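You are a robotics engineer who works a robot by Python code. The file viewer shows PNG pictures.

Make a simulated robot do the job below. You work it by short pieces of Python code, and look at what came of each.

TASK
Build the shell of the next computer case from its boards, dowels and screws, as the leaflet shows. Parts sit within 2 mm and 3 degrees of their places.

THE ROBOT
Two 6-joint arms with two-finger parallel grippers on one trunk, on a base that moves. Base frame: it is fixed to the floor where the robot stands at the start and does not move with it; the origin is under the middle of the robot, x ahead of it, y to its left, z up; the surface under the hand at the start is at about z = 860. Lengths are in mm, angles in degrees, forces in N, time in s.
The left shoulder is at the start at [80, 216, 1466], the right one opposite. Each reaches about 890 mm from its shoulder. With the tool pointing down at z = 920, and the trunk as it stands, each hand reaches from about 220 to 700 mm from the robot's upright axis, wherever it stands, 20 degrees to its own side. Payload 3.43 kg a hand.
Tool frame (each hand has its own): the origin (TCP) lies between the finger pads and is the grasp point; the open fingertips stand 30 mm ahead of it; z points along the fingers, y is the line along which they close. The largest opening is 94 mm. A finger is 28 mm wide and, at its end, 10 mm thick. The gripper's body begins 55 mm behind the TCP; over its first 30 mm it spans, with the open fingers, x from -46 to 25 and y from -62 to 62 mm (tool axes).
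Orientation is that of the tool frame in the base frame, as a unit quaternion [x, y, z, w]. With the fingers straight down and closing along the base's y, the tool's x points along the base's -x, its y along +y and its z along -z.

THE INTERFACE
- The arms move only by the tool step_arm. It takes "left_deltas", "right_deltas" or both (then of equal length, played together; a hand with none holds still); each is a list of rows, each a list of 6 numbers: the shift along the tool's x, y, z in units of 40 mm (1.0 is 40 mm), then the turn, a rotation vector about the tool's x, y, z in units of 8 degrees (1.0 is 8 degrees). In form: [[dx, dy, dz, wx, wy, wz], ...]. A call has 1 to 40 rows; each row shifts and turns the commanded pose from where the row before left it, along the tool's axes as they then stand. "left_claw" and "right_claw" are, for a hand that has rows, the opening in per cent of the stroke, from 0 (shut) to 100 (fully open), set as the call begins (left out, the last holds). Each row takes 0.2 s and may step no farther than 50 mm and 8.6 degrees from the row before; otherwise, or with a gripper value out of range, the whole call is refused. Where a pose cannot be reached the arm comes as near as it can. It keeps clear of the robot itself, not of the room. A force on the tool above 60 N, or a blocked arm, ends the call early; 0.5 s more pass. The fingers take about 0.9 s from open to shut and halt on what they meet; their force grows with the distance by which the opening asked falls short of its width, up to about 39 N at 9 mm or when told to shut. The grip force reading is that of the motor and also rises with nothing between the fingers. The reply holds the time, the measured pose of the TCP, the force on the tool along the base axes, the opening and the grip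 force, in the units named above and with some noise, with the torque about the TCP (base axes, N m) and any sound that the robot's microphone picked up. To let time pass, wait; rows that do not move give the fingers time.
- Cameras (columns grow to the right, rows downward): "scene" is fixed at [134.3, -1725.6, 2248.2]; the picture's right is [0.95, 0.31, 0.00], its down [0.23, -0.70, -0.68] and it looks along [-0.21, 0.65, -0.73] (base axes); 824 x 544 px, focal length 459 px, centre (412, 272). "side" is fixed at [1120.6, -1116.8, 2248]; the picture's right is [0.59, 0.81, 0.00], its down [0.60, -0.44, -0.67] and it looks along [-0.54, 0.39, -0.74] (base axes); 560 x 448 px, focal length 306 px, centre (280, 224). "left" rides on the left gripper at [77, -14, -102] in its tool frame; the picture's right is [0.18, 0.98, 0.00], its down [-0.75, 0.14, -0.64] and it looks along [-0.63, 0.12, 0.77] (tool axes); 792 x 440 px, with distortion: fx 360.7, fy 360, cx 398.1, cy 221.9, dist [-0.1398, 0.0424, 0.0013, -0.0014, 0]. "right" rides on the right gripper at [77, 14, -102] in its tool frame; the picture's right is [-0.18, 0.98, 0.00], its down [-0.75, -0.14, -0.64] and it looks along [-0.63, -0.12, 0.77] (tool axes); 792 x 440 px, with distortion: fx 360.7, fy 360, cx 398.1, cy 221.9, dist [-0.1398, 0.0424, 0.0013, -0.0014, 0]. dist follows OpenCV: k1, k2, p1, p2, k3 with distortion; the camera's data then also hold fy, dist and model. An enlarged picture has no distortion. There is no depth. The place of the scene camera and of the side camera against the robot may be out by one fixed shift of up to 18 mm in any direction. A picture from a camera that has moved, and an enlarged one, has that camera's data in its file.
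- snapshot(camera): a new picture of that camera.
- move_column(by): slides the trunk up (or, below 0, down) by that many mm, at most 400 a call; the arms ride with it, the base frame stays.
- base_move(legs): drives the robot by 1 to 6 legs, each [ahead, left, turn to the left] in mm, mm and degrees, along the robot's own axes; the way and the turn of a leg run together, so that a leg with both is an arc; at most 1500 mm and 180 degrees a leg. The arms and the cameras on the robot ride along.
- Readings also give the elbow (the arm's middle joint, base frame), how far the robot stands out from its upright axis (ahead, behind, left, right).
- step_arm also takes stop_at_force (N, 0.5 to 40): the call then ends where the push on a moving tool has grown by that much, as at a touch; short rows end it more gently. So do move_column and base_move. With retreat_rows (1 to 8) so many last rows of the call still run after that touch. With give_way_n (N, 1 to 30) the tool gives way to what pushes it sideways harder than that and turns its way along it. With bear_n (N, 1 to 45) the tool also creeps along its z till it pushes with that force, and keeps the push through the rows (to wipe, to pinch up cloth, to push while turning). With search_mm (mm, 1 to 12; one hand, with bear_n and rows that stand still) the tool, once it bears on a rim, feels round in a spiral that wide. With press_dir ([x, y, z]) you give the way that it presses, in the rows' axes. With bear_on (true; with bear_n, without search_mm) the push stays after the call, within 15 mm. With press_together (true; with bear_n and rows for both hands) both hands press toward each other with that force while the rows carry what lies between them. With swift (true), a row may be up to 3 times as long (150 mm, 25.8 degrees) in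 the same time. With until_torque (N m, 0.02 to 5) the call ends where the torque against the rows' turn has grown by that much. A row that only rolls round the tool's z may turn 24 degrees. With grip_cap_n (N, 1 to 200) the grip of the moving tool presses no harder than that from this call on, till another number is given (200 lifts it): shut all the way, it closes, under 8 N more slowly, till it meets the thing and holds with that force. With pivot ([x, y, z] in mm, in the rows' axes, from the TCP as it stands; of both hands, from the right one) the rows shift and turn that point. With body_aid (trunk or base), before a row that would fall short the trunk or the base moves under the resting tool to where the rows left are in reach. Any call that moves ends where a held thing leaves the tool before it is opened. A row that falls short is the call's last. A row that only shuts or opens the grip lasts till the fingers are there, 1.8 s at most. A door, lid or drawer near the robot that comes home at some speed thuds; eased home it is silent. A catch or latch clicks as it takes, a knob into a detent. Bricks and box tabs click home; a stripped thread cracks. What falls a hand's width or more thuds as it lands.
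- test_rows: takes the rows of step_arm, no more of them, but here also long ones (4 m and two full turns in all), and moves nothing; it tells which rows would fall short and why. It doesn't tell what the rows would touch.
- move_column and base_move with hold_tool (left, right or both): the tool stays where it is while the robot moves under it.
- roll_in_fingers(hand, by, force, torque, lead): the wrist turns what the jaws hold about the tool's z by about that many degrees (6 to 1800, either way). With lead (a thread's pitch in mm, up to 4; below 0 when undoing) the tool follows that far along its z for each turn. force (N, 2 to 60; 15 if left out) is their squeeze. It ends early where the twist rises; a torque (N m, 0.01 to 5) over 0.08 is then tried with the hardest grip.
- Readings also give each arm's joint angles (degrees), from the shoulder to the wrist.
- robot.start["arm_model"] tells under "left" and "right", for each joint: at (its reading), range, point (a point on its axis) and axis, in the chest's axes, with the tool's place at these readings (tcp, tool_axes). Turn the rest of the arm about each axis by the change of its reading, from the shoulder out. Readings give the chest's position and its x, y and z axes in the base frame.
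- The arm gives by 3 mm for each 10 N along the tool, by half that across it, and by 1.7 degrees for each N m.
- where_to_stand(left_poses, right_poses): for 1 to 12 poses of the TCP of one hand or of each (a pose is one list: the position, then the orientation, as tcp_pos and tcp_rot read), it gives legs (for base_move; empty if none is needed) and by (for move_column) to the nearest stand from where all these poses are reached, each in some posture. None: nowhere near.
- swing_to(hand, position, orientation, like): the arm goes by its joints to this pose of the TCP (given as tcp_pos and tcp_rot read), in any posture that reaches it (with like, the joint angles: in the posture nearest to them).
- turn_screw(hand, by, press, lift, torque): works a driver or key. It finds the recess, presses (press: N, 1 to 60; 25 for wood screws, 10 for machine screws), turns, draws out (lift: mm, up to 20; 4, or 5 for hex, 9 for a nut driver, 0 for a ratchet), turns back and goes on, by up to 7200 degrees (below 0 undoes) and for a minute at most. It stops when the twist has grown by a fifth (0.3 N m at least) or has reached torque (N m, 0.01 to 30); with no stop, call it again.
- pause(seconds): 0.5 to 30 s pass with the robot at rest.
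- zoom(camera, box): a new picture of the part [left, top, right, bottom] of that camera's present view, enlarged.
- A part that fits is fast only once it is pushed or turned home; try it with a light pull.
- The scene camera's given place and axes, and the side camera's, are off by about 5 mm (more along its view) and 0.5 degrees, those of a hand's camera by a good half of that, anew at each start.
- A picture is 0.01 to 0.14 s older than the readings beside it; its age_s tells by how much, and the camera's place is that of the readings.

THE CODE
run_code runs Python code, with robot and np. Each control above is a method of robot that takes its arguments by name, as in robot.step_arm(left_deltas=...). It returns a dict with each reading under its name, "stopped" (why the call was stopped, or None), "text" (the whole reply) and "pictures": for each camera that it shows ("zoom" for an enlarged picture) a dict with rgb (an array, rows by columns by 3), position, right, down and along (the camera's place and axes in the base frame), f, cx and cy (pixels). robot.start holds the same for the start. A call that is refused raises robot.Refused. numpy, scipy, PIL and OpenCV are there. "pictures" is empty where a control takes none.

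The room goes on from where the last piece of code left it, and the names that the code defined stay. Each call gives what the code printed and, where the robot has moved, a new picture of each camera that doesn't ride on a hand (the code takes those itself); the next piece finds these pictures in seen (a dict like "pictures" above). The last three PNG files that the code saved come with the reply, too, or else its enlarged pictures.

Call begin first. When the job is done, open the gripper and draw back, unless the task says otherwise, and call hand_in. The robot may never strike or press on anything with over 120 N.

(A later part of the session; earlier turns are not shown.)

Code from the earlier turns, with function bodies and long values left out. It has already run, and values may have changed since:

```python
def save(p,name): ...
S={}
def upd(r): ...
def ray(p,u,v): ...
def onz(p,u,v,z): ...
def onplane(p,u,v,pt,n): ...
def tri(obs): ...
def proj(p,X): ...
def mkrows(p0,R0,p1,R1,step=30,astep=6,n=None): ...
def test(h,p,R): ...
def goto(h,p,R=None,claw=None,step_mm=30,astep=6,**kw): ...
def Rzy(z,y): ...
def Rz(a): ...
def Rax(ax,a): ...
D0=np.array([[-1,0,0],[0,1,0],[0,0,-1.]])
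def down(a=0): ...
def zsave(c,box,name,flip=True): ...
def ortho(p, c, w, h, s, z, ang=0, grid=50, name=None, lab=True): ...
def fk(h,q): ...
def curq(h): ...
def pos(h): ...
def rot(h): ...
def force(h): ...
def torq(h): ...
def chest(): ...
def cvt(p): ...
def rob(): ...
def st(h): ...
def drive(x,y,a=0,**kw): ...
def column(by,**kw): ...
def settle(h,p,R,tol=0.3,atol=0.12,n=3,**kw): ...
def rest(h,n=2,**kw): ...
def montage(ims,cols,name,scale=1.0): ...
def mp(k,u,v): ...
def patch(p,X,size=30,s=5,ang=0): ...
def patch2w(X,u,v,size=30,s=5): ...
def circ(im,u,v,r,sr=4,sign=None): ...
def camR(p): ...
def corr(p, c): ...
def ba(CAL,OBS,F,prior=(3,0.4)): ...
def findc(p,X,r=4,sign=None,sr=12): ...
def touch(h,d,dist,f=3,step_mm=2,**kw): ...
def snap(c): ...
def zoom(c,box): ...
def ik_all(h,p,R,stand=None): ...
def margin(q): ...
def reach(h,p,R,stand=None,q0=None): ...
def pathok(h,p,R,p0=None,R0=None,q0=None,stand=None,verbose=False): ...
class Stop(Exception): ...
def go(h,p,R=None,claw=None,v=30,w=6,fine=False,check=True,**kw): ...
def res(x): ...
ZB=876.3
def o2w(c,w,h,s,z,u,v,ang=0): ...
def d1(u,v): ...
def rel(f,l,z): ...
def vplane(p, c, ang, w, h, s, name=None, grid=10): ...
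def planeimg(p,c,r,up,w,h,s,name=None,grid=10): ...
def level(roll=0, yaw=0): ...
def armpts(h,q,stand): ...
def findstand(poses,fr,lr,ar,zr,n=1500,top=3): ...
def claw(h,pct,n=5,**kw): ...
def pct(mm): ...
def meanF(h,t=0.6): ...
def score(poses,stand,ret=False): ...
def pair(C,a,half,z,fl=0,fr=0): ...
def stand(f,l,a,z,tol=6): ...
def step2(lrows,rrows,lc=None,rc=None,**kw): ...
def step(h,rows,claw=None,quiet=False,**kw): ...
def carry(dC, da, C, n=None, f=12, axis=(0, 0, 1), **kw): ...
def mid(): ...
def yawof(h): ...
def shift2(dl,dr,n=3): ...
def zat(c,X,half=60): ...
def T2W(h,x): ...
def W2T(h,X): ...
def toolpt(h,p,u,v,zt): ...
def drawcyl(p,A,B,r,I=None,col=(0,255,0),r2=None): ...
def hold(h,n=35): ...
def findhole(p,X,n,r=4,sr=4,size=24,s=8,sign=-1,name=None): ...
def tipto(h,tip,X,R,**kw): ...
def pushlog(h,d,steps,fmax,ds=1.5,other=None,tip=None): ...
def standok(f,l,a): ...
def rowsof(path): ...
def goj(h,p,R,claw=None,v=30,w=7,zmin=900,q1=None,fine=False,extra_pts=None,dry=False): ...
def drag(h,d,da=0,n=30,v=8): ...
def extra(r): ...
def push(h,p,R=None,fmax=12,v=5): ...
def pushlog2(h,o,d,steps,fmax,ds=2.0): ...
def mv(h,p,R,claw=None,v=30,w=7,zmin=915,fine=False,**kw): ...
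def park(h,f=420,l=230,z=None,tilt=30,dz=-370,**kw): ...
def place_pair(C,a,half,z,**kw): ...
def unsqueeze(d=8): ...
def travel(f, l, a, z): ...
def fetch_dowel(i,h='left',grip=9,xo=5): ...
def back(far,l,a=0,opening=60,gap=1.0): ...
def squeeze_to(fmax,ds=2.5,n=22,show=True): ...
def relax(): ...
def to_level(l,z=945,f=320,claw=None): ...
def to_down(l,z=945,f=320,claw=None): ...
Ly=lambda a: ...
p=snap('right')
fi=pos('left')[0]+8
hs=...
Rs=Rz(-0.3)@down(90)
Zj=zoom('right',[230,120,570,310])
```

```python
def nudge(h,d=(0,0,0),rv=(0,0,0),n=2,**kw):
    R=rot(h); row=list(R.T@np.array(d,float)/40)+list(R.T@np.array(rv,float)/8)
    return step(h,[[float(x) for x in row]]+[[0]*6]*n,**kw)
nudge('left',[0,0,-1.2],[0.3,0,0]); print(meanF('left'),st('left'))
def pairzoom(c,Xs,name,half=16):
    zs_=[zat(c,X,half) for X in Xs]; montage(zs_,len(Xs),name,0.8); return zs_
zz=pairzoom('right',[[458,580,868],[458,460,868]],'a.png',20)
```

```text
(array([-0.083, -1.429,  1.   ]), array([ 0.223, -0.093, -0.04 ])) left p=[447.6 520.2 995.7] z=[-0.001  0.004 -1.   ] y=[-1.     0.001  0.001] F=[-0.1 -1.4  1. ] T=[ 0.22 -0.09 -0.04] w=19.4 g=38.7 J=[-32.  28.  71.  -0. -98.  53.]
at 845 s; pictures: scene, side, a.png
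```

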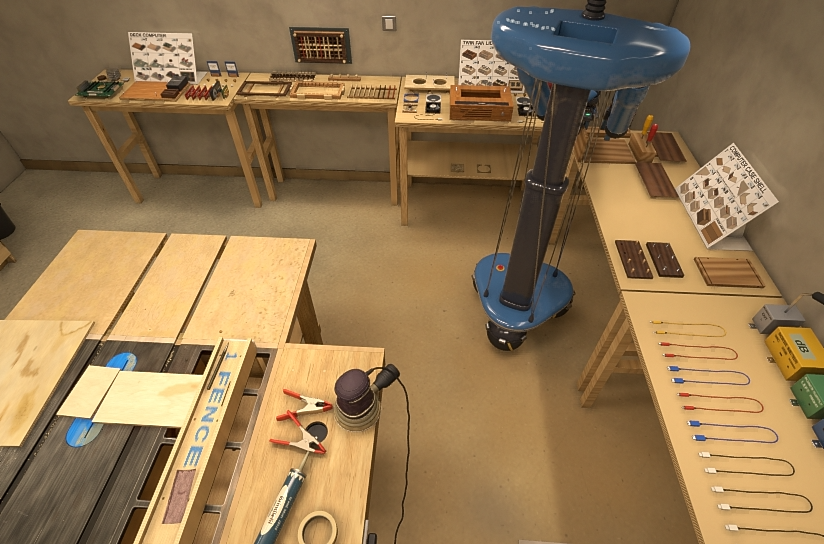

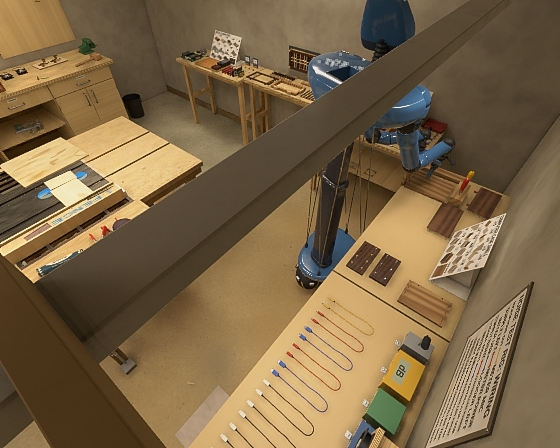

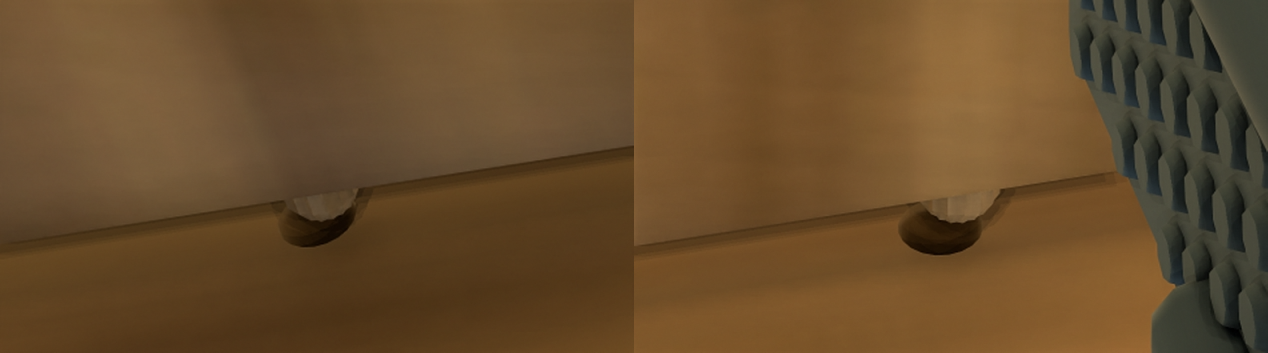

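```python
for z_,hx,dx in((zz[0],(318,222),(326,221)),(zz[1],(940-633.6,230),(963-633.6,222))):
    print('hole',onz(z_,hx[0]/0.8,hx[1]/0.8,868.3).round(2),'tip',onz(z_,dx[0]/0.8,dx[1]/0.8,871.1).round(2))
ims=[]
for z_,l in zip(zz,(580,460)):
    ims.append(vplane(z_,[455,l,868.3],180,24,20,20,grid=2))
montage(ims,2,'a.png')
```

```text
hole [451.71 581.56 868.3 ] tip [454.42 579.77 871.1 ]
hole [451.45 460.31 868.3 ] tip [454.78 458.68 871.1 ]
at 845 s; pictures: a.png
```

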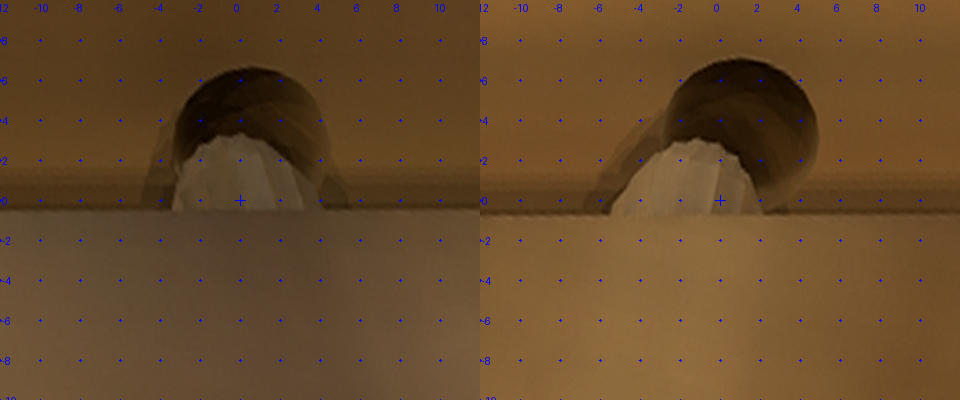

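```python
def dz2(zz,ls,f=455,name='a.png'): montage([vplane(z_,[f,l,868.3],180,24,20,20,grid=2) for z_,l in zip(zz,ls)],2,name)
nudge('left',[2.0,-2.2,0.4]); print(meanF('left'),st('left'))
zz=[zat('right',X,20) for X in([458,580,868],[458,460,868])]; dz2(zz,(580,460))
```

```text
(array([-1.123, -0.313, -1.9  ]), array([0.104, 0.075, 0.05 ])) left p=[450.1 518.1 995.8] z=[-0.004  0.002 -1.   ] y=[-1.     0.001  0.004] F=[-1.1 -0.3 -1.9] T=[0.1  0.08 0.05] w=19.4 g=39.5 J=[-33.  28.  70.  -0. -98.  53.]
at 846 s; pictures: scene, side, a.png
```

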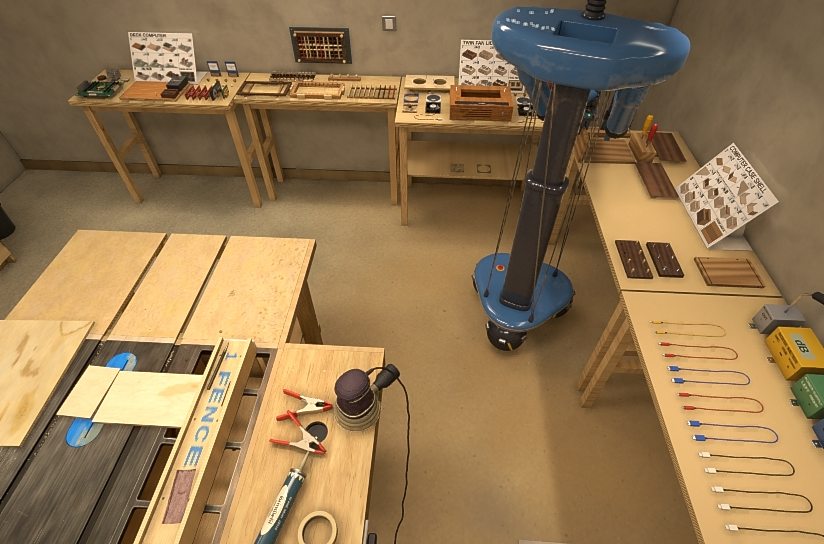

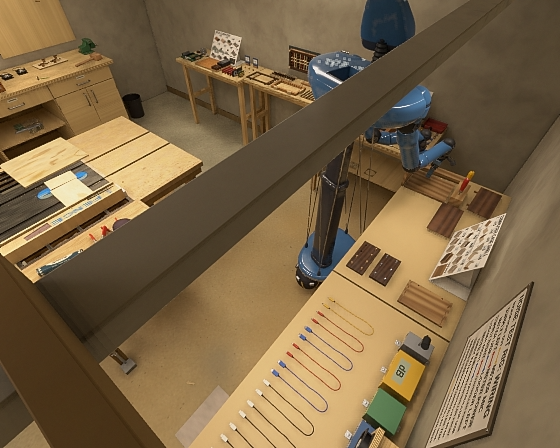

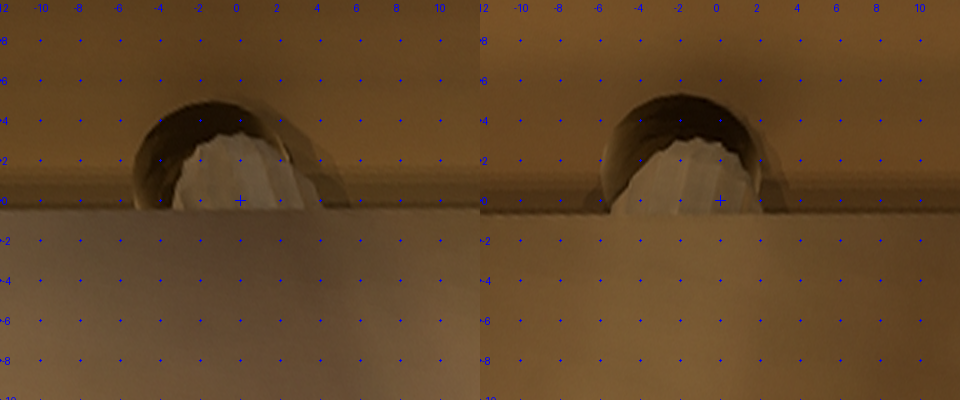

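```python
nudge('left',[2.0,0.7,-0.3],[0.2,0,0]); print(meanF('left'),st('left'))
zz=[zat('right',X,20) for X in([458,580,868],[458,460,868])]; dz2(zz,(580,460))
nudge('left',[1.5,0,0]); print(meanF('left'),st('left'))
zz=[zat('right',X,20) for X in([458,580,868],[458,460,868])]; dz2(zz,(580,460),name='b.png')
```

```text
(array([-0.299, -0.333, -1.1  ]), array([-0.203,  0.015, -0.02 ])) left p=[450.7 518.7 994.7] z=[-0.003  0.008 -1.   ] y=[-1.     0.002  0.003] F=[-0.3 -0.3 -1.1] T=[-0.2   0.01 -0.02] w=19.4 g=39.0 J=[-33.  28.  70.  -0. -98.  53.]
(array([-0.742,  1.449,  1.1  ]), array([-0.23 ,  0.105, -0.03 ])) left p=[452.3 518.2 994.9] z=[-0.005  0.004 -1.   ] y=[-1.     0.003  0.005] F=[-0.7  1.4  1.1] T=[-0.23  0.1  -0.03] w=19.4 g=39.3 J=[-33.  28.  70.  -0. -98.  53.]
at 849 s; pictures: scene, side, a.png, b.png
```

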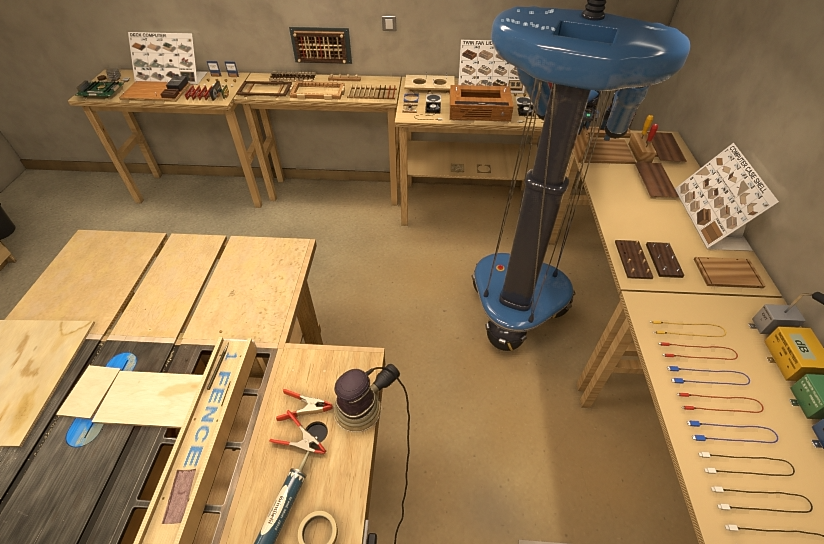

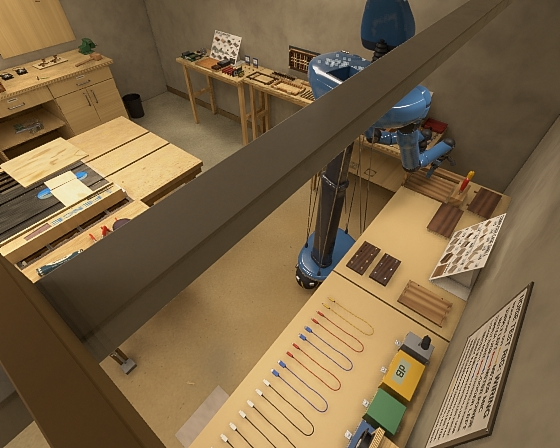

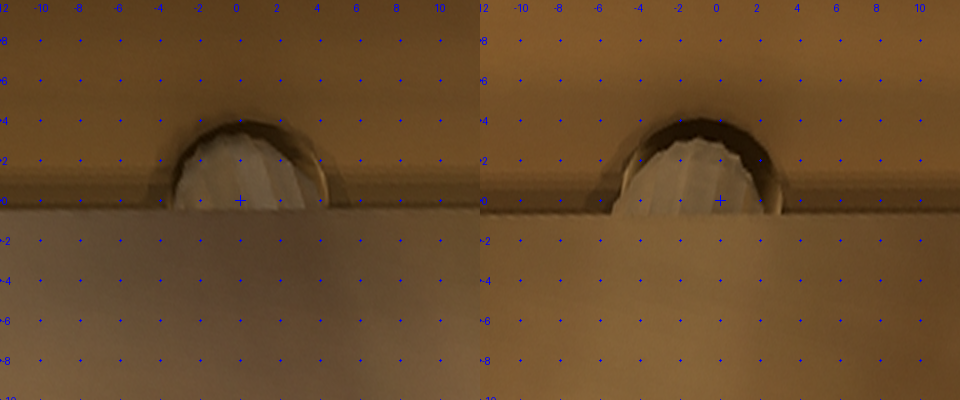

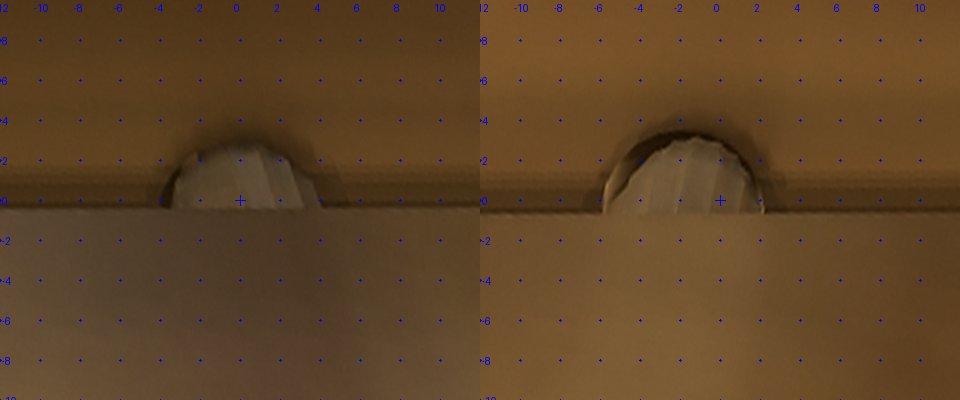

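```python
nudge('left',[0.8,0.2,0])
go('right',[610,520,940],down(180),claw=pct(80),w=5,v=15); go('right',[610,520,914],down(180),v=10); touch('right',[0,0,-1],14,3,1); hold('right',35)
def bottom(): return T2W('left',[0,0,126])
print(bottom(),st('left'))
for i in range(9):
    tilt=np.degrees(rot('left')[0,2])   # + when the bottom leads
    nudge('left',[0.7,0,0],[0,-(0.25-0.5*tilt),0],n=3); f,t=force('left'),torq('left')
    print(bottom().round(1),round(tilt,2),f.round(1),t.round(2),S['left_width'],force('right').round(1))
    if t[1]>1.0 or -f[0]>9: break
```

```text
>> stopped in row 11 (right hand): touch
right p=[609.2 519.3 904.8] z=[ 0.002 -0.    -1.   ] y=[-0.004 -1.     0.   ] F=[ -2.4 -10.5  34.9] T=[-0.36  0.2   0.03] w=80.3 g=0.2 J=[   0.   25.   58.    0.  -83. -110.]
[450.739 519.828 869.106] left p=[450.4 518.6 995.1] z=[ 0.003  0.01  -1.   ] y=[-1.     0.003 -0.003] F=[ 2.4  7.3 -6.2] T=[-0.19 -0.15 -0.06] w=19.4 g=39.1 J=[-33.  28.  69.  -0. -97.  53.]
[450.6 519.9 869.1] 0.16 [ 1.8  7.7 -8.1] [-0.19 -0.13 -0.05] 19.4 [-1.9 -8.2 33. ]
[451.  520.1 869.1] -0.0 [-0.5  6.2 -8.1] [-0.14  0.06 -0.05] 19.4 [-0.5 -9.2 33.6]
[451.2 519.8 869.1] 0.09 [-0.2  6.9 -8.8] [-0.13  0.21 -0.07] 19.4 [-1.8 -8.8 33.3]
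[451.3 519.9 869.1] 0.32 [-1.9  6.2 -7.9] [-0.15  0.22 -0.04] 19.4 [-1.7 -9.3 33.3]
[452.6 521.8 869.2] 0.16 [-3.1  6.1 -9. ] [-0.07  0.31 -0.05] 19.4 [ 0.2 -8.4 33. ]
[453.2 521.5 869.2] -0.0 [-3.2  7.3 -6.3] [-0.15  0.43 -0.08] 19.4 [-0.3 -8.2 34.7]
[453.4 521.5 869.2] 0.23 [-4.6  8.5 -6.9] [-0.12  0.46 -0.04] 19.4 [ 0.  -9.2 35.1]
[453.2 518.8 869.4] 0.23 [-5.5  8.5 -6.6] [-0.17  0.58 -0.1 ] 19.4 [-0.2 -9.6 34.7]
[453.5 519.2 869.4] 0.06 [-5.5  7.1 -7.3] [-0.14  0.63 -0.02] 19.4 [ 0.4 -8.9 34.8]
at 864 s; pictures: scene, side
```

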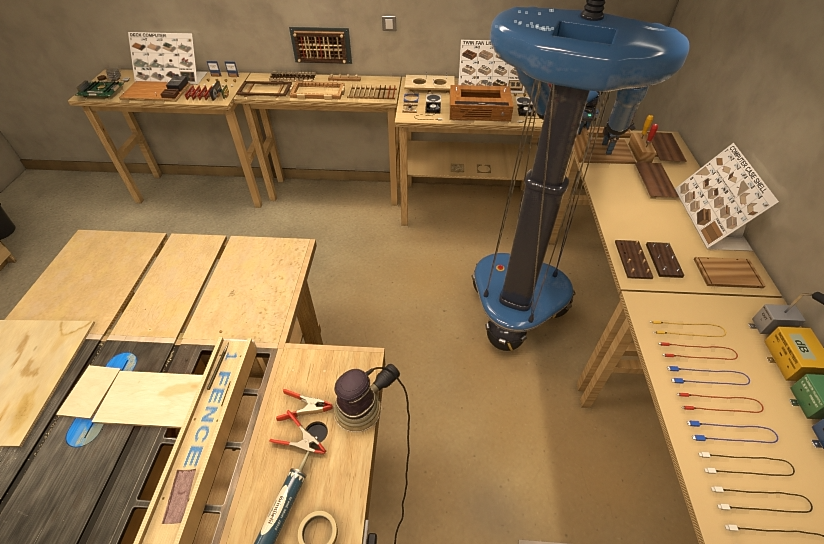

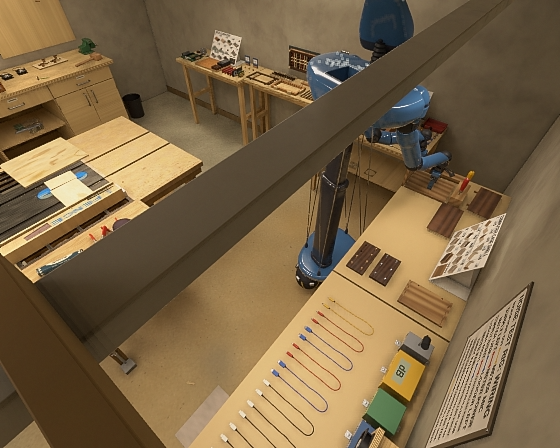

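```python
nudge('left',[0,1.0,-1.8]); print(st('left'))
for i in range(6):
    tilt=np.degrees(rot('left')[0,2])
    nudge('left',[0.7,0,0],[0,-(0.25-0.5*tilt),0],n=3); f,t=force('left'),torq('left')
    print(bottom().round(1),round(tilt,2),f.round(1),t.round(2),S['left_width'],force('right').round(1))
    if t[1]>1.05 or -f[0]>9.5: break
z=zat('left',[462,590,870],40); save(z,'a.png')
```

```text
left p=[453.3 517.7 995.4] z=[ 0.003  0.01  -1.   ] y=[-1.    -0.005 -0.003] F=[-4.9  4.  -4.5] T=[-0.12  0.69  0.03] w=19.4 g=39.1 J=[-33.  29.  68.  -0. -97.  53.]
[455.  521.4 870. ] 0.15 [-7.9  3.6 -3.5] [-0.11  0.76  0.09] 19.3 [ 0.3 -6.5 32.9]
[455.  521.4 870. ] 0.15 [-6.8  3.9 -4.4] [-0.12  0.72  0.07] 19.3 [ 1.2 -7.3 32.5]
[455.  521.4 870. ] 0.15 [-5.9  3.7 -3. ] [-0.11  0.73 -0.01] 19.3 [ 1.3 -6.1 32.6]
[456.4 521.4 870.1] 0.15 [-7.1  3.4 -2.7] [-0.14  0.77  0.01] 19.6 [ 0.9 -7.1 32.5]
[456.7 521.5 870.1] 0.73 [-7.5  3.4 -3.8] [-0.09  0.81 -0.03] 19.6 [ 1.1 -7.  32.7]
[459.8 520.7 869.4] 0.73 [-8.8  4.1 -4. ] [-0.14  0.77 -0.03] 19.7 [ 1.  -7.1 35.1]
at 870 s; pictures: scene, side, a.png
```

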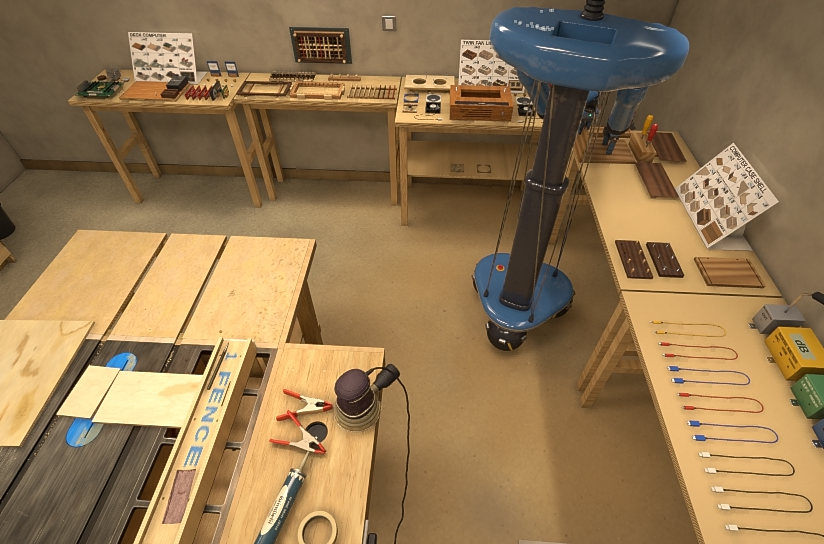

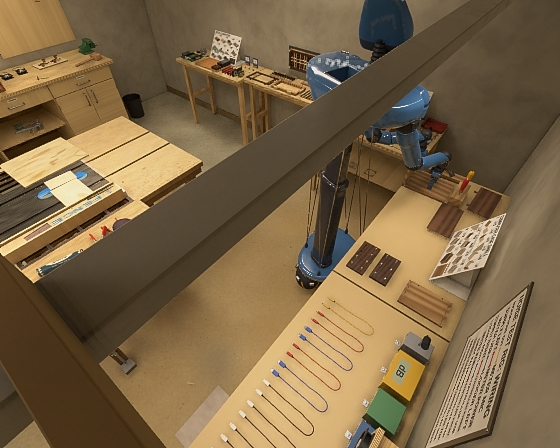

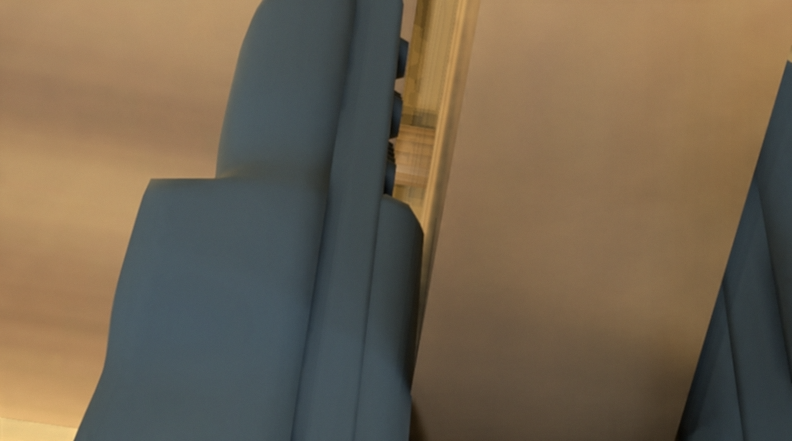

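```python
z=zat('left',[462,520,870],40); save(z,'a.png')
for i in range(6):
    f,t=force('left'),torq('left')
    if abs(t[1])<0.08 and abs(f[0])<1.2: break
    nudge('left',np.array([f[0]*0.13,f[1]*0.1,(f[2]+2.5)*0.2]),np.array([t[0]*1.0,t[1]*1.3,0]),n=3); print(st('left'))
z=zat('left',[462,520,870],40); save(z,'b.png'); ortho(z,[460,520],60,40,12,ZB,0,grid=2,name='c.png')
```

```text
left p=[458.7 519.5 995.4] z=[ 0.006  0.012 -1.   ] y=[-1.    -0.002 -0.006] F=[-5.3  3.3 -1.2] T=[ 0.12  0.4  -0.02] w=19.7 g=39.0 J=[-33.  29.  67.  -0. -96.  54.]
left p=[458.1 519.5 995.4] z=[-0.007  0.012 -1.   ] y=[-1.    -0.002  0.007] F=[-5.5  4.3 -1.4] T=[0.01 0.32 0.  ] w=19.6 g=38.3 J=[-33.  30.  67.  -1. -97.  54.]
left p=[454.7 518.8 994.9] z=[-0.005  0.014 -1.   ] y=[-1.    -0.002  0.005] F=[-3.8  1.5 -3.6] T=[0.01 0.25 0.05] w=19.5 g=39.3 J=[-33.  29.  67.  -1. -97.  54.]
left p=[454.7 518.8 994.9] z=[-0.008  0.014 -1.   ] y=[-1.    -0.001  0.008] F=[-3.9  1.9 -2.4] T=[-0.12  0.19  0.16] w=19.1 g=39.3 J=[-33.  30.  67.  -1. -97.  54.]
left p=[454.9 518.8 994.9] z=[-0.011  0.012 -1.   ] y=[-1.    -0.002  0.011] F=[-2.8  1.  -2.3] T=[-0.08  0.15 -0.02] w=19.1 g=39.1 J=[-33.  30.  67.  -1. -97.  54.]
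left p=[454.5 518.8 994.9] z=[-0.013  0.01  -1.   ] y=[-1.    -0.002  0.013] F=[-2.5  1.7 -3.8] T=[ 0.2   0.06 -0.01] w=19.1 g=39.2 J=[-33.  30.  67.  -1. -97.  54.]
at 876 s; pictures: scene, side, a.png, b.png, c.png
```

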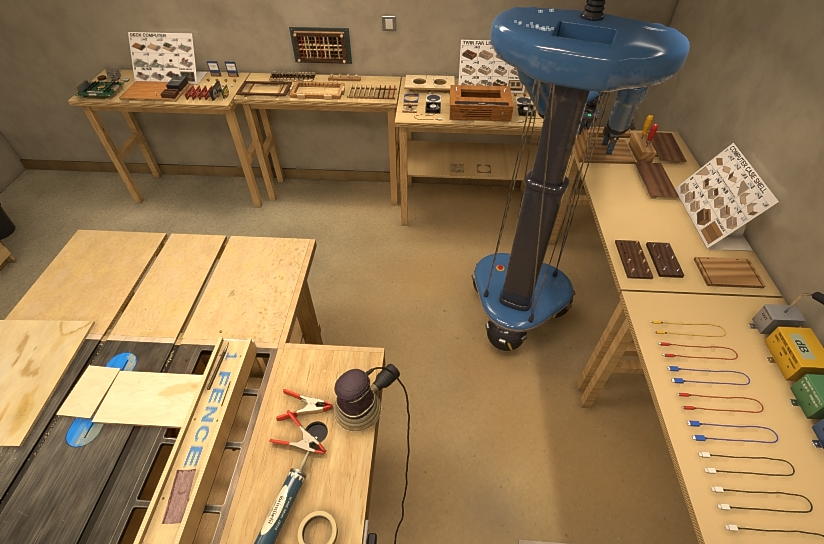

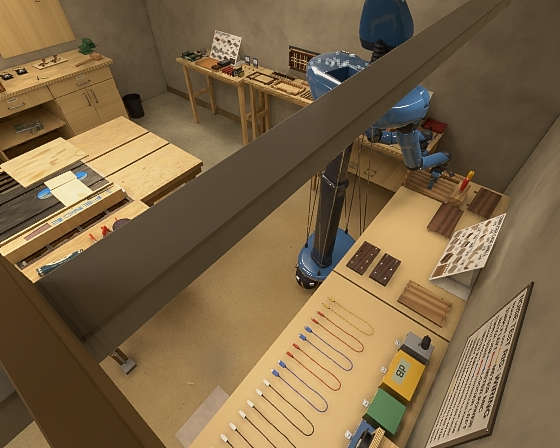

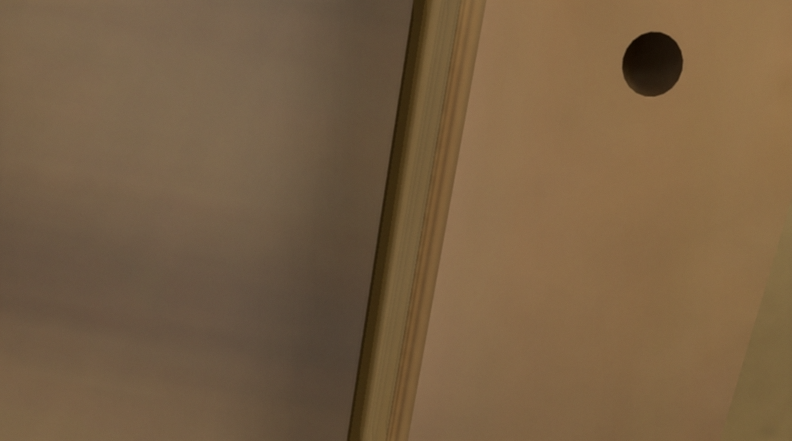

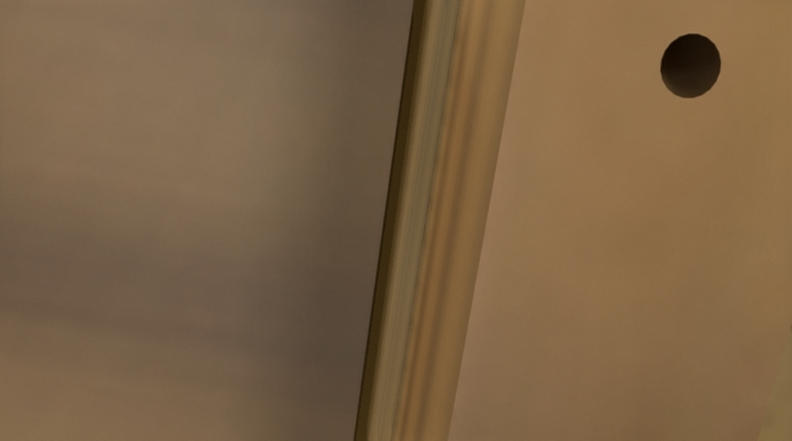

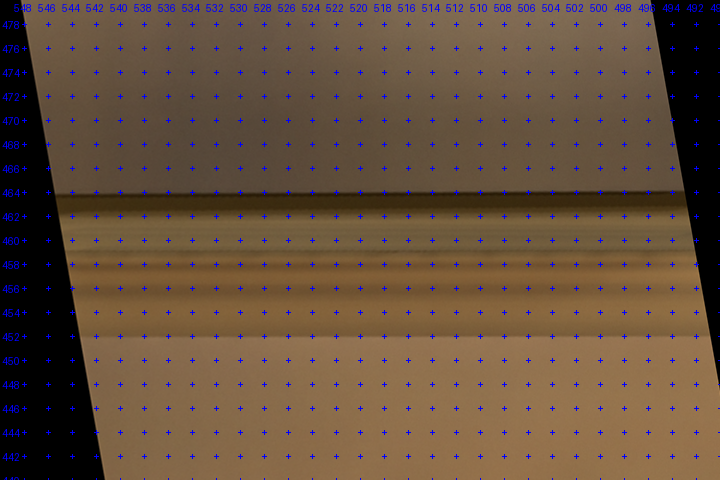

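```python
claw('left',pct(30),6); print(st('left'))
z=zat('left',[462,520,870],40); save(z,'a.png')
go('left',pos('left')+[3,0,0],v=2); rest('left',3); print(st('left')); z=zat('left',[462,575,870],40); save(z,'b.png'); save(snap('left'),'c.png')
```

```text
left p=[457.1 521.9 993.2] z=[-0.008  0.004 -1.   ] y=[-1.    -0.002  0.008] F=[-0.1 -0.3  0.3] T=[0.03 0.03 0.01] w=30.0 g=0.6 J=[-33.  30.  65.  -0. -96.  53.]
left p=[461.6 522.5 993.7] z=[-0.009  0.006 -1.   ] y=[-1.    -0.002  0.009] F=[-2.5  0.9  0.2] T=[0.03 0.03 0.01] w=30.5 g=1.3 J=[-33.  31.  64.  -1. -96.  54.]
at 880 s; pictures: scene, side, a.png, b.png, c.png
```

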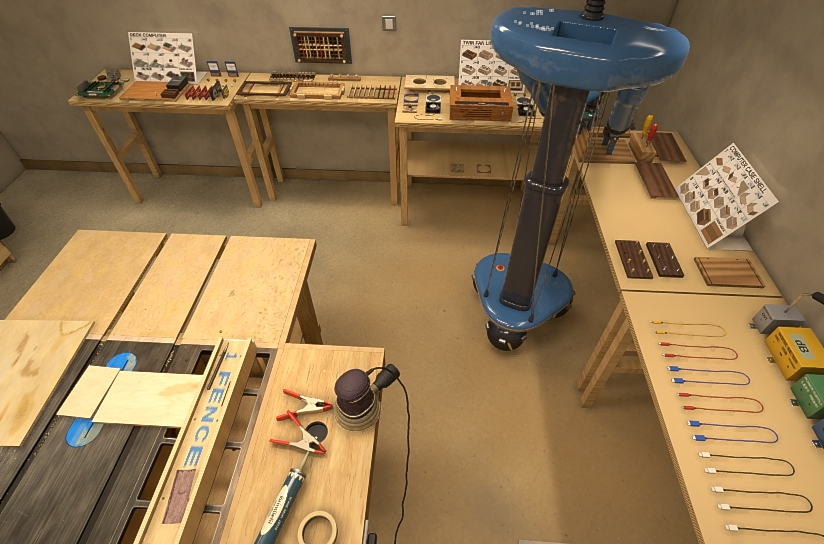

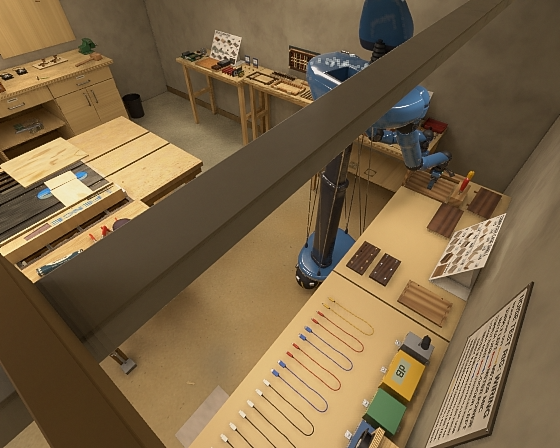

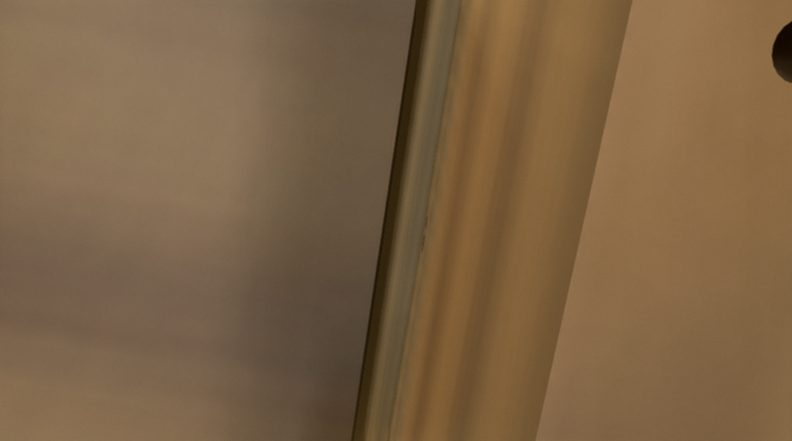

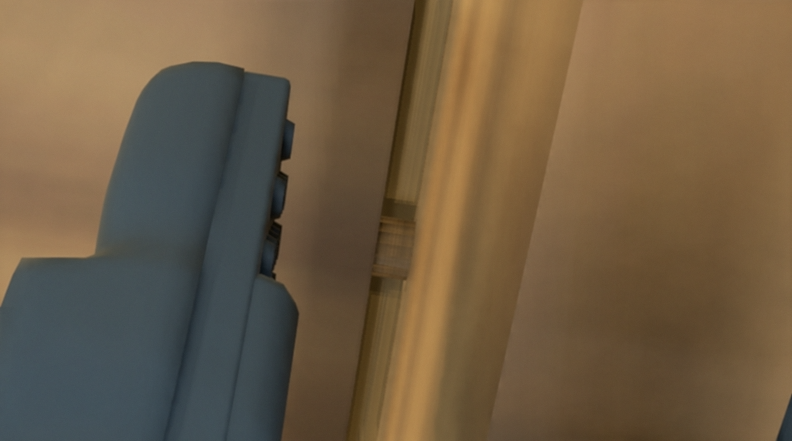

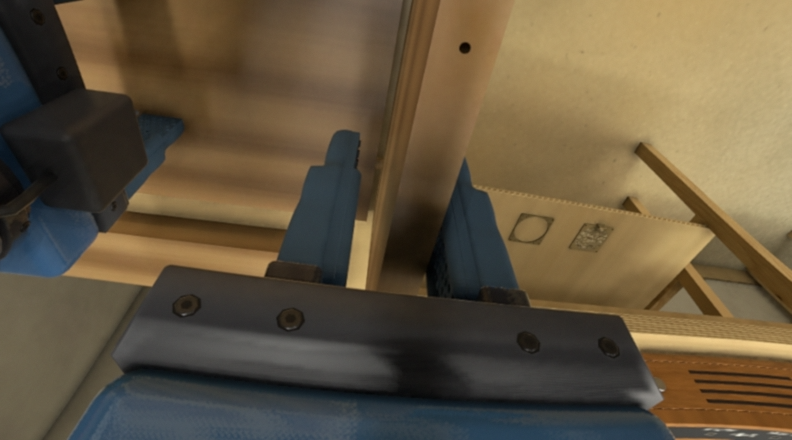

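```python
go('left',[453,521,994],down(90),claw=pct(60),v=3); rest('left',2)
go('left',[452,521,1058],down(90),v=12); go('left',[330,520,1058],Ly(-15)@down(90),v=20)
go('right',pos('right')+[0,0,15],v=5); go('right',[610,520,1010],down(170),v=20)
save(snap('left'),'a.png')
go('left',[300,520,1040],Ly(-35)@down(30),w=8); 
column(-80)
go('left',[300,520,930],level(0),claw=100); print(st('left')); print(st('right'))
go('left',[350,520,885],level(0)); rest('left',2); save(snap('left'),'b.png')
```

```text
col None  1415.8
left p=[301.3 520.4 929.4] z=[1.    0.003 0.   ] y=[-0.003  1.     0.   ] F=[0.4 0.2 0.1] T=[-0.02  0.03  0.03] w=93.4 g=0.1 J=[   9.   -2.   76.   93.  -79. -106.]
right p=[607.7 519.5 927.3] z=[ 0.009  0.002 -1.   ] y=[-0.178 -0.984 -0.004] F=[-0.4  0.8  0.1] T=[-0.01  0.    0.  ] w=80.1 g=0.0 J=[  -0.   23.   81.   -0. -103. -100.]
at 896 s; pictures: scene, side, a.png, b.png
```

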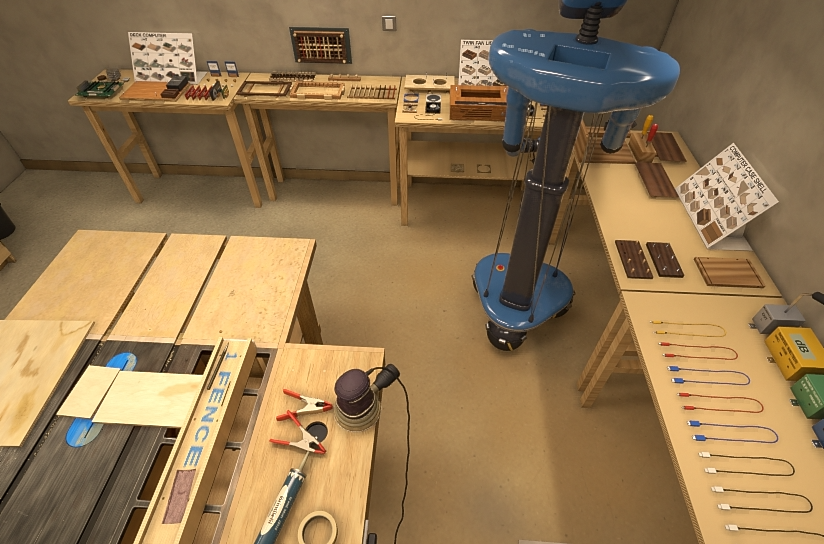

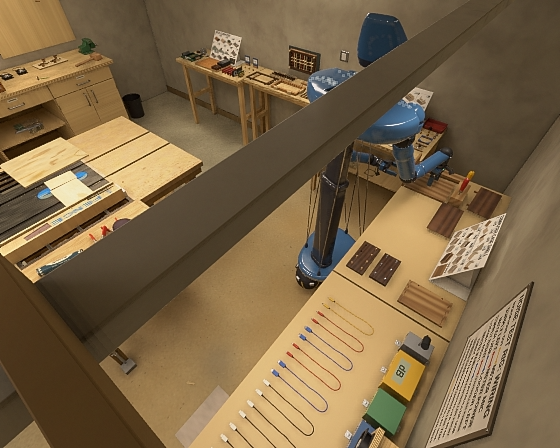

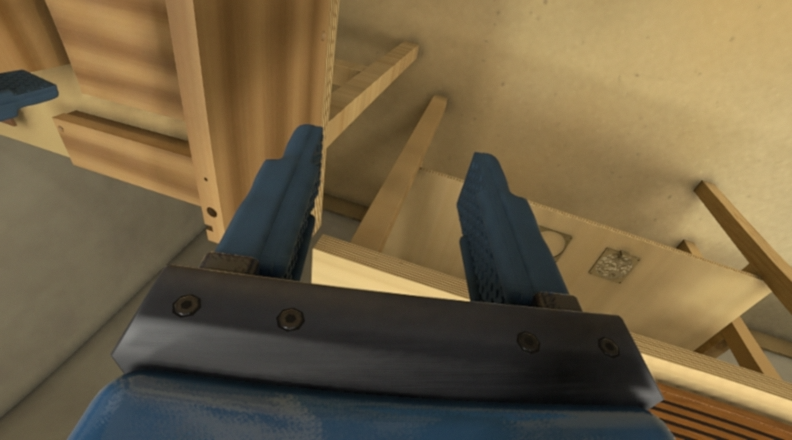

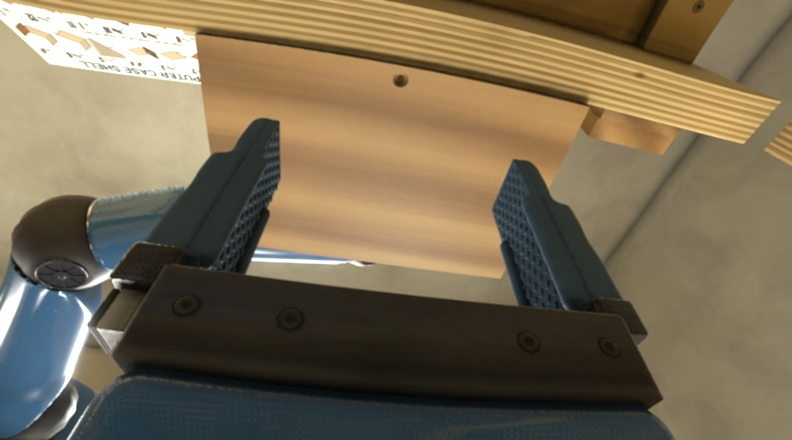

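```python
go('right',[610,520,914],down(180),v=10,w=4); touch('right',[0,0,-1],14,3,1); hold('right',45)
Rp=Ly(-2.5)@level(0)
go('left',[403,520,877],Rp,v=15,fine=True); touch('left',[1,0,0],16,3,1); print(st('left'))
pushlog('left',[1,0,0],12,36,1.5,'right',[14,0,30])
```

```text
>> stopped in row 13 (right hand): touch
right p=[609.4 519.8 904.5] z=[ 0.002 -0.    -1.   ] y=[-0.002 -1.     0.   ] F=[ 0.4 -5.7 44.4] T=[-0.59  0.18  0.  ] w=80.2 g=0.1 J=[   0.   24.   74.    0.  -98. -110.]
  >> stopped in row 12 (left hand): touch
left p=[414.6 518.4 877. ] z=[ 0.999 -0.002  0.046] y=[0.002 1.    0.005] F=[-0.8 -0.8 -0.2] T=[-0.02 -0.    0.01] w=93.4 g=0.1 J=[  -9.   13.   44.  109.  -67. -128.]
    0.2 mm F=  2.5 [-2.5 -1.2  0.7] (array([609.4, 520. , 904.5]), array([ 0.8, -5.6, 42. ])) [445.4 518.4 864.1]
    0.3 mm F=  8.5 [-8.5  0.2  0.5] (array([609.4, 520. , 904.5]), array([ 4.8, -4.3, 44.8])) [445.4 518.5 864.1]
    0.4 mm F= 10.6 [-10.6  -1.4   1.9] (array([609.4, 520. , 904.5]), array([ 3.9, -4.8, 43.5])) [445.6 518.6 864.1]
    0.1 mm F= 13.0 [-13.   -1.1   1.8] (array([609.4, 520. , 904.5]), array([ 4.7, -4. , 42.6])) [445.3 518.3 865.7]
    0.6 mm F= 13.2 [-13.2  -1.1   2.4] (array([609.4, 520. , 904.5]), array([ 5. , -4.4, 42. ])) [445.7 518.3 865.7]
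    1.2 mm F= 17.2 [-17.2   0.5   4.4] (array([609.4, 520. , 904.5]), array([ 6.7, -3.7, 42.4])) [446.4 519.9 865.3]
    2.0 mm F= 20.2 [-20.2  -1.4   4. ] (array([609.4, 520. , 904.5]), array([ 6.7, -4.8, 43.5])) [447.1 518.5 864.8]
    2.5 mm F= 23.8 [-23.8  -2.1   5.6] (array([609.4, 520. , 904.5]), array([ 8.7, -3.4, 43.4])) [447.6 518.4 864.7]
    3.1 mm F= 24.0 [-24.   -3.2   4.8] (array([609.4, 520. , 904.5]), array([ 7.9, -3.4, 42.7])) [448.3 519.  864.4]
    3.2 mm F= 25.2 [-25.2  -2.2   5.4] (array([609.4, 520. , 904.5]), array([ 9.5, -3.1, 43.2])) [448.3 518.9 863.8]
    3.3 mm F= 29.3 [-29.3  -2.5   6.3] (array([609.4, 520. , 904.5]), array([10.2, -2.7, 42.6])) [448.5 518.8 863.9]
    4.4 mm F= 30.0 [-30.   -2.6   6.2] (array([609.5, 520.1, 904.5]), array([10.2, -2.8, 44.7])) [449.6 518.8 865.9]
at 917 s; pictures: scene, side
```

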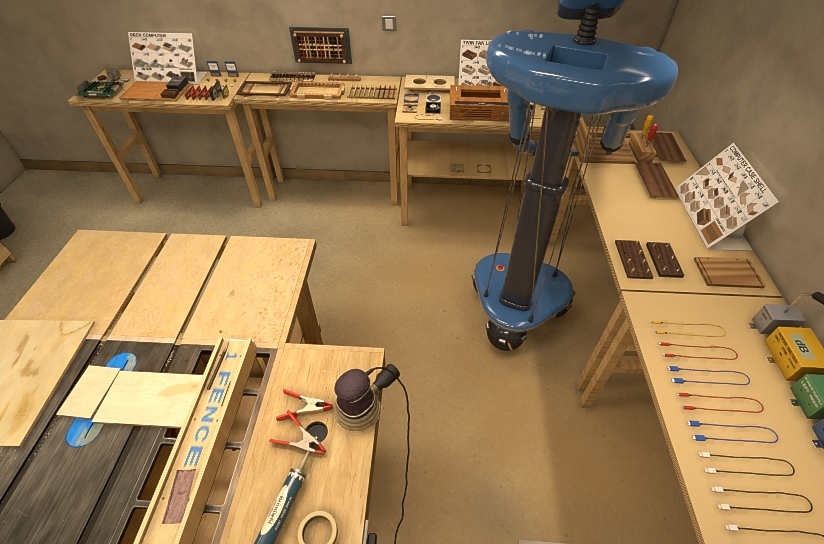

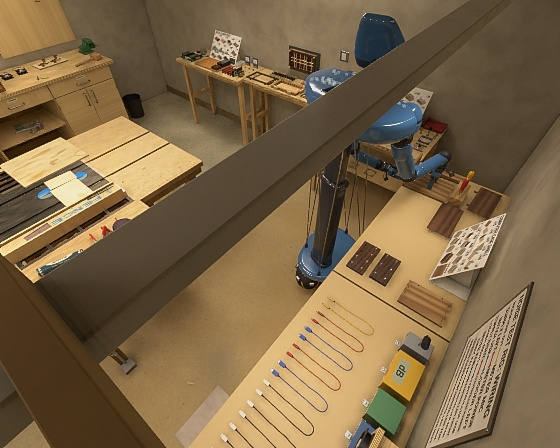

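```python
pushlog('left',[1,0,0],5,38,1.5,'right',[14,0,30])
step('left',[[0,0,-6/40,0,0,0]]*4); go('left',[380,520,880],level(0),v=10)
go('right',pos('right')+[0,0,15],v=5); go('right',[575,520,965],Rz(180)@Ly(-6)@D0,claw=100,v=15); rest('right',3)
Zj=zoom('right',[200,130,600,330]); save(Zj,'a.png'); print(st('right'))
```

```text
0.1 mm F= 33.5 [-33.5  -3.    8.3] (array([609.5, 520.1, 904.5]), array([11.7, -3.1, 44.5])) [449.7 518.9 865.9]
    1.6 mm F= 34.9 [-34.9  -3.3   8.5] (array([609.6, 519.6, 904. ]), array([11.6, -2.5, 43. ])) [451.1 519.3 865. ]
    1.7 mm F= 36.3 [-36.3  -1.4   8. ] (array([609.6, 519.6, 904. ]), array([12.4, -2.2, 43.6])) [451.2 519.4 865. ]
    2.4 mm F= 37.5 [-37.5  -2.    8.4] (array([609.9, 519.6, 904. ]), array([13.1, -2.7, 43.5])) [452.  520.5 864.8]
    3.3 mm F= 39.1 [-39.1  -2.    8.2] (array([611.4, 519.9, 905.3]), array([15. , -3.3, 42.7])) [452.9 520.9 864.3]
right p=[572.4 514.5 955.6] z=[-0.105 -0.004 -0.994] y=[ 0.003 -1.     0.004] F=[-0.   0.2 -0.9] T=[-0.01 -0.02 -0.03] w=94.1 g=0.0 J=[  -2.   22.   86.    6. -111. -107.]
at 927 s; pictures: scene, side, a.png
```

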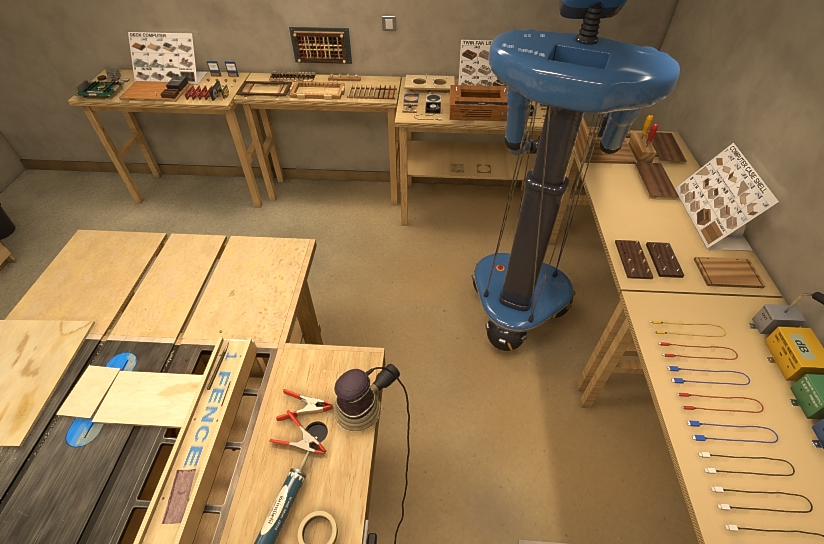

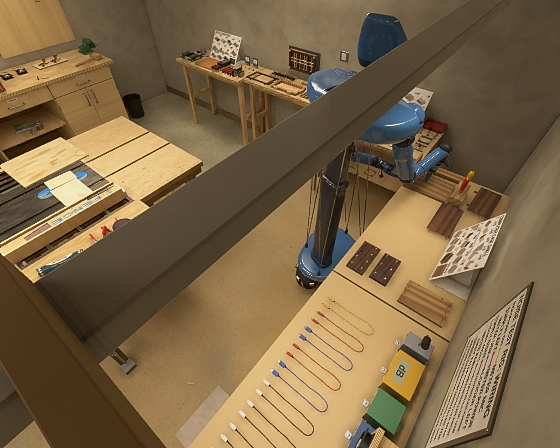

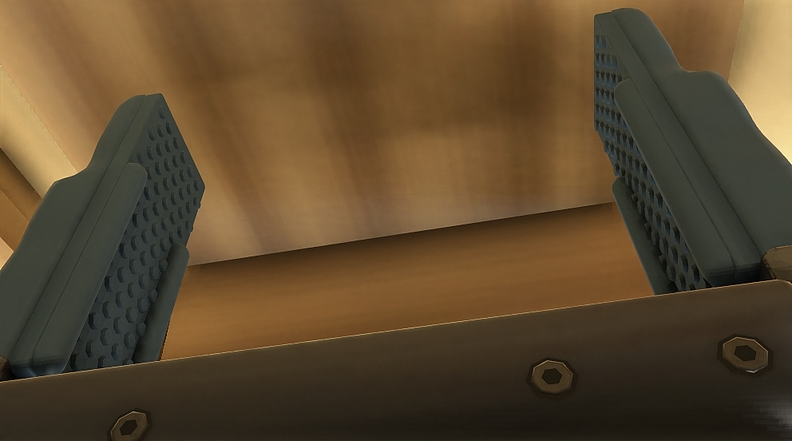

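```python
go('right',[610,400,960],Rz(150)@Ly(-6)@D0,w=7); go('right',[570,320,950],Rz(90)@Ly(-12)@D0,w=7); go('right',[490,335,925],Rz(90)@Ly(-22)@D0); rest('right',3)
z=zat('right',[468,410,872],40); save(z,'a.png'); vplane(z,[468,410,880],90,60,50,12,'b.png',5); print(st('right'))
```

```text
Traceback (most recent call last):
  File "code99", line 2, in <module>
    go('right',[610,400,960],Rz(150)@Ly(-6)@D0,w=7); go('right',[570,320,950],Rz(90)@Ly(-12)@D0,w=7); go('right',[490,335,925],Rz(90)@Ly(-22)@D0); rest('right',3)
    ~~^^^^^^^^^^^^^^^^^^^^^^^^^^^^^^^^^^^^^^^^^^^^^
  File "code24", line 24, in go
    if not ok: raise Stop(f'{h} to {p}: {m}')
               ^^^^^^^^^^^^^^^^^^^^^^^^^^^^^^
Stop: right to [610. 400. 960.]: limit at 0.80 [   7.   10.  104.    7. -115.  -90.]
at 927 s; pictures: none, as the robot has not moved
```

```python
go('left',[330,520,900],level(0)); column(50)
go('right',[610,400,945],Rz(120)@Ly(-12)@D0,w=7); go('right',[570,320,940],Rz(90)@Ly(-18)@D0,w=7); go('right',[490,335,925],Rz(90)@Ly(-22)@D0); rest('right',3)
z=zat('right',[468,410,872],40); save(z,'a.png'); vplane(z,[468,410,880],90,60,50,12,'b.png',5); print(st('right'))
```

```text
col None  1464.4
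right p=[489.7 334.9 923.7] z=[-0.003  0.368 -0.93 ] y=[-1.     0.004  0.004] F=[-0.2  0.5  0.2] T=[-0.02 -0.03 -0.01] w=94.1 g=0.1 J=[ -6. -23. 120.   6. -75. -15.]
at 935 s; pictures: scene, side, a.png, b.png
```

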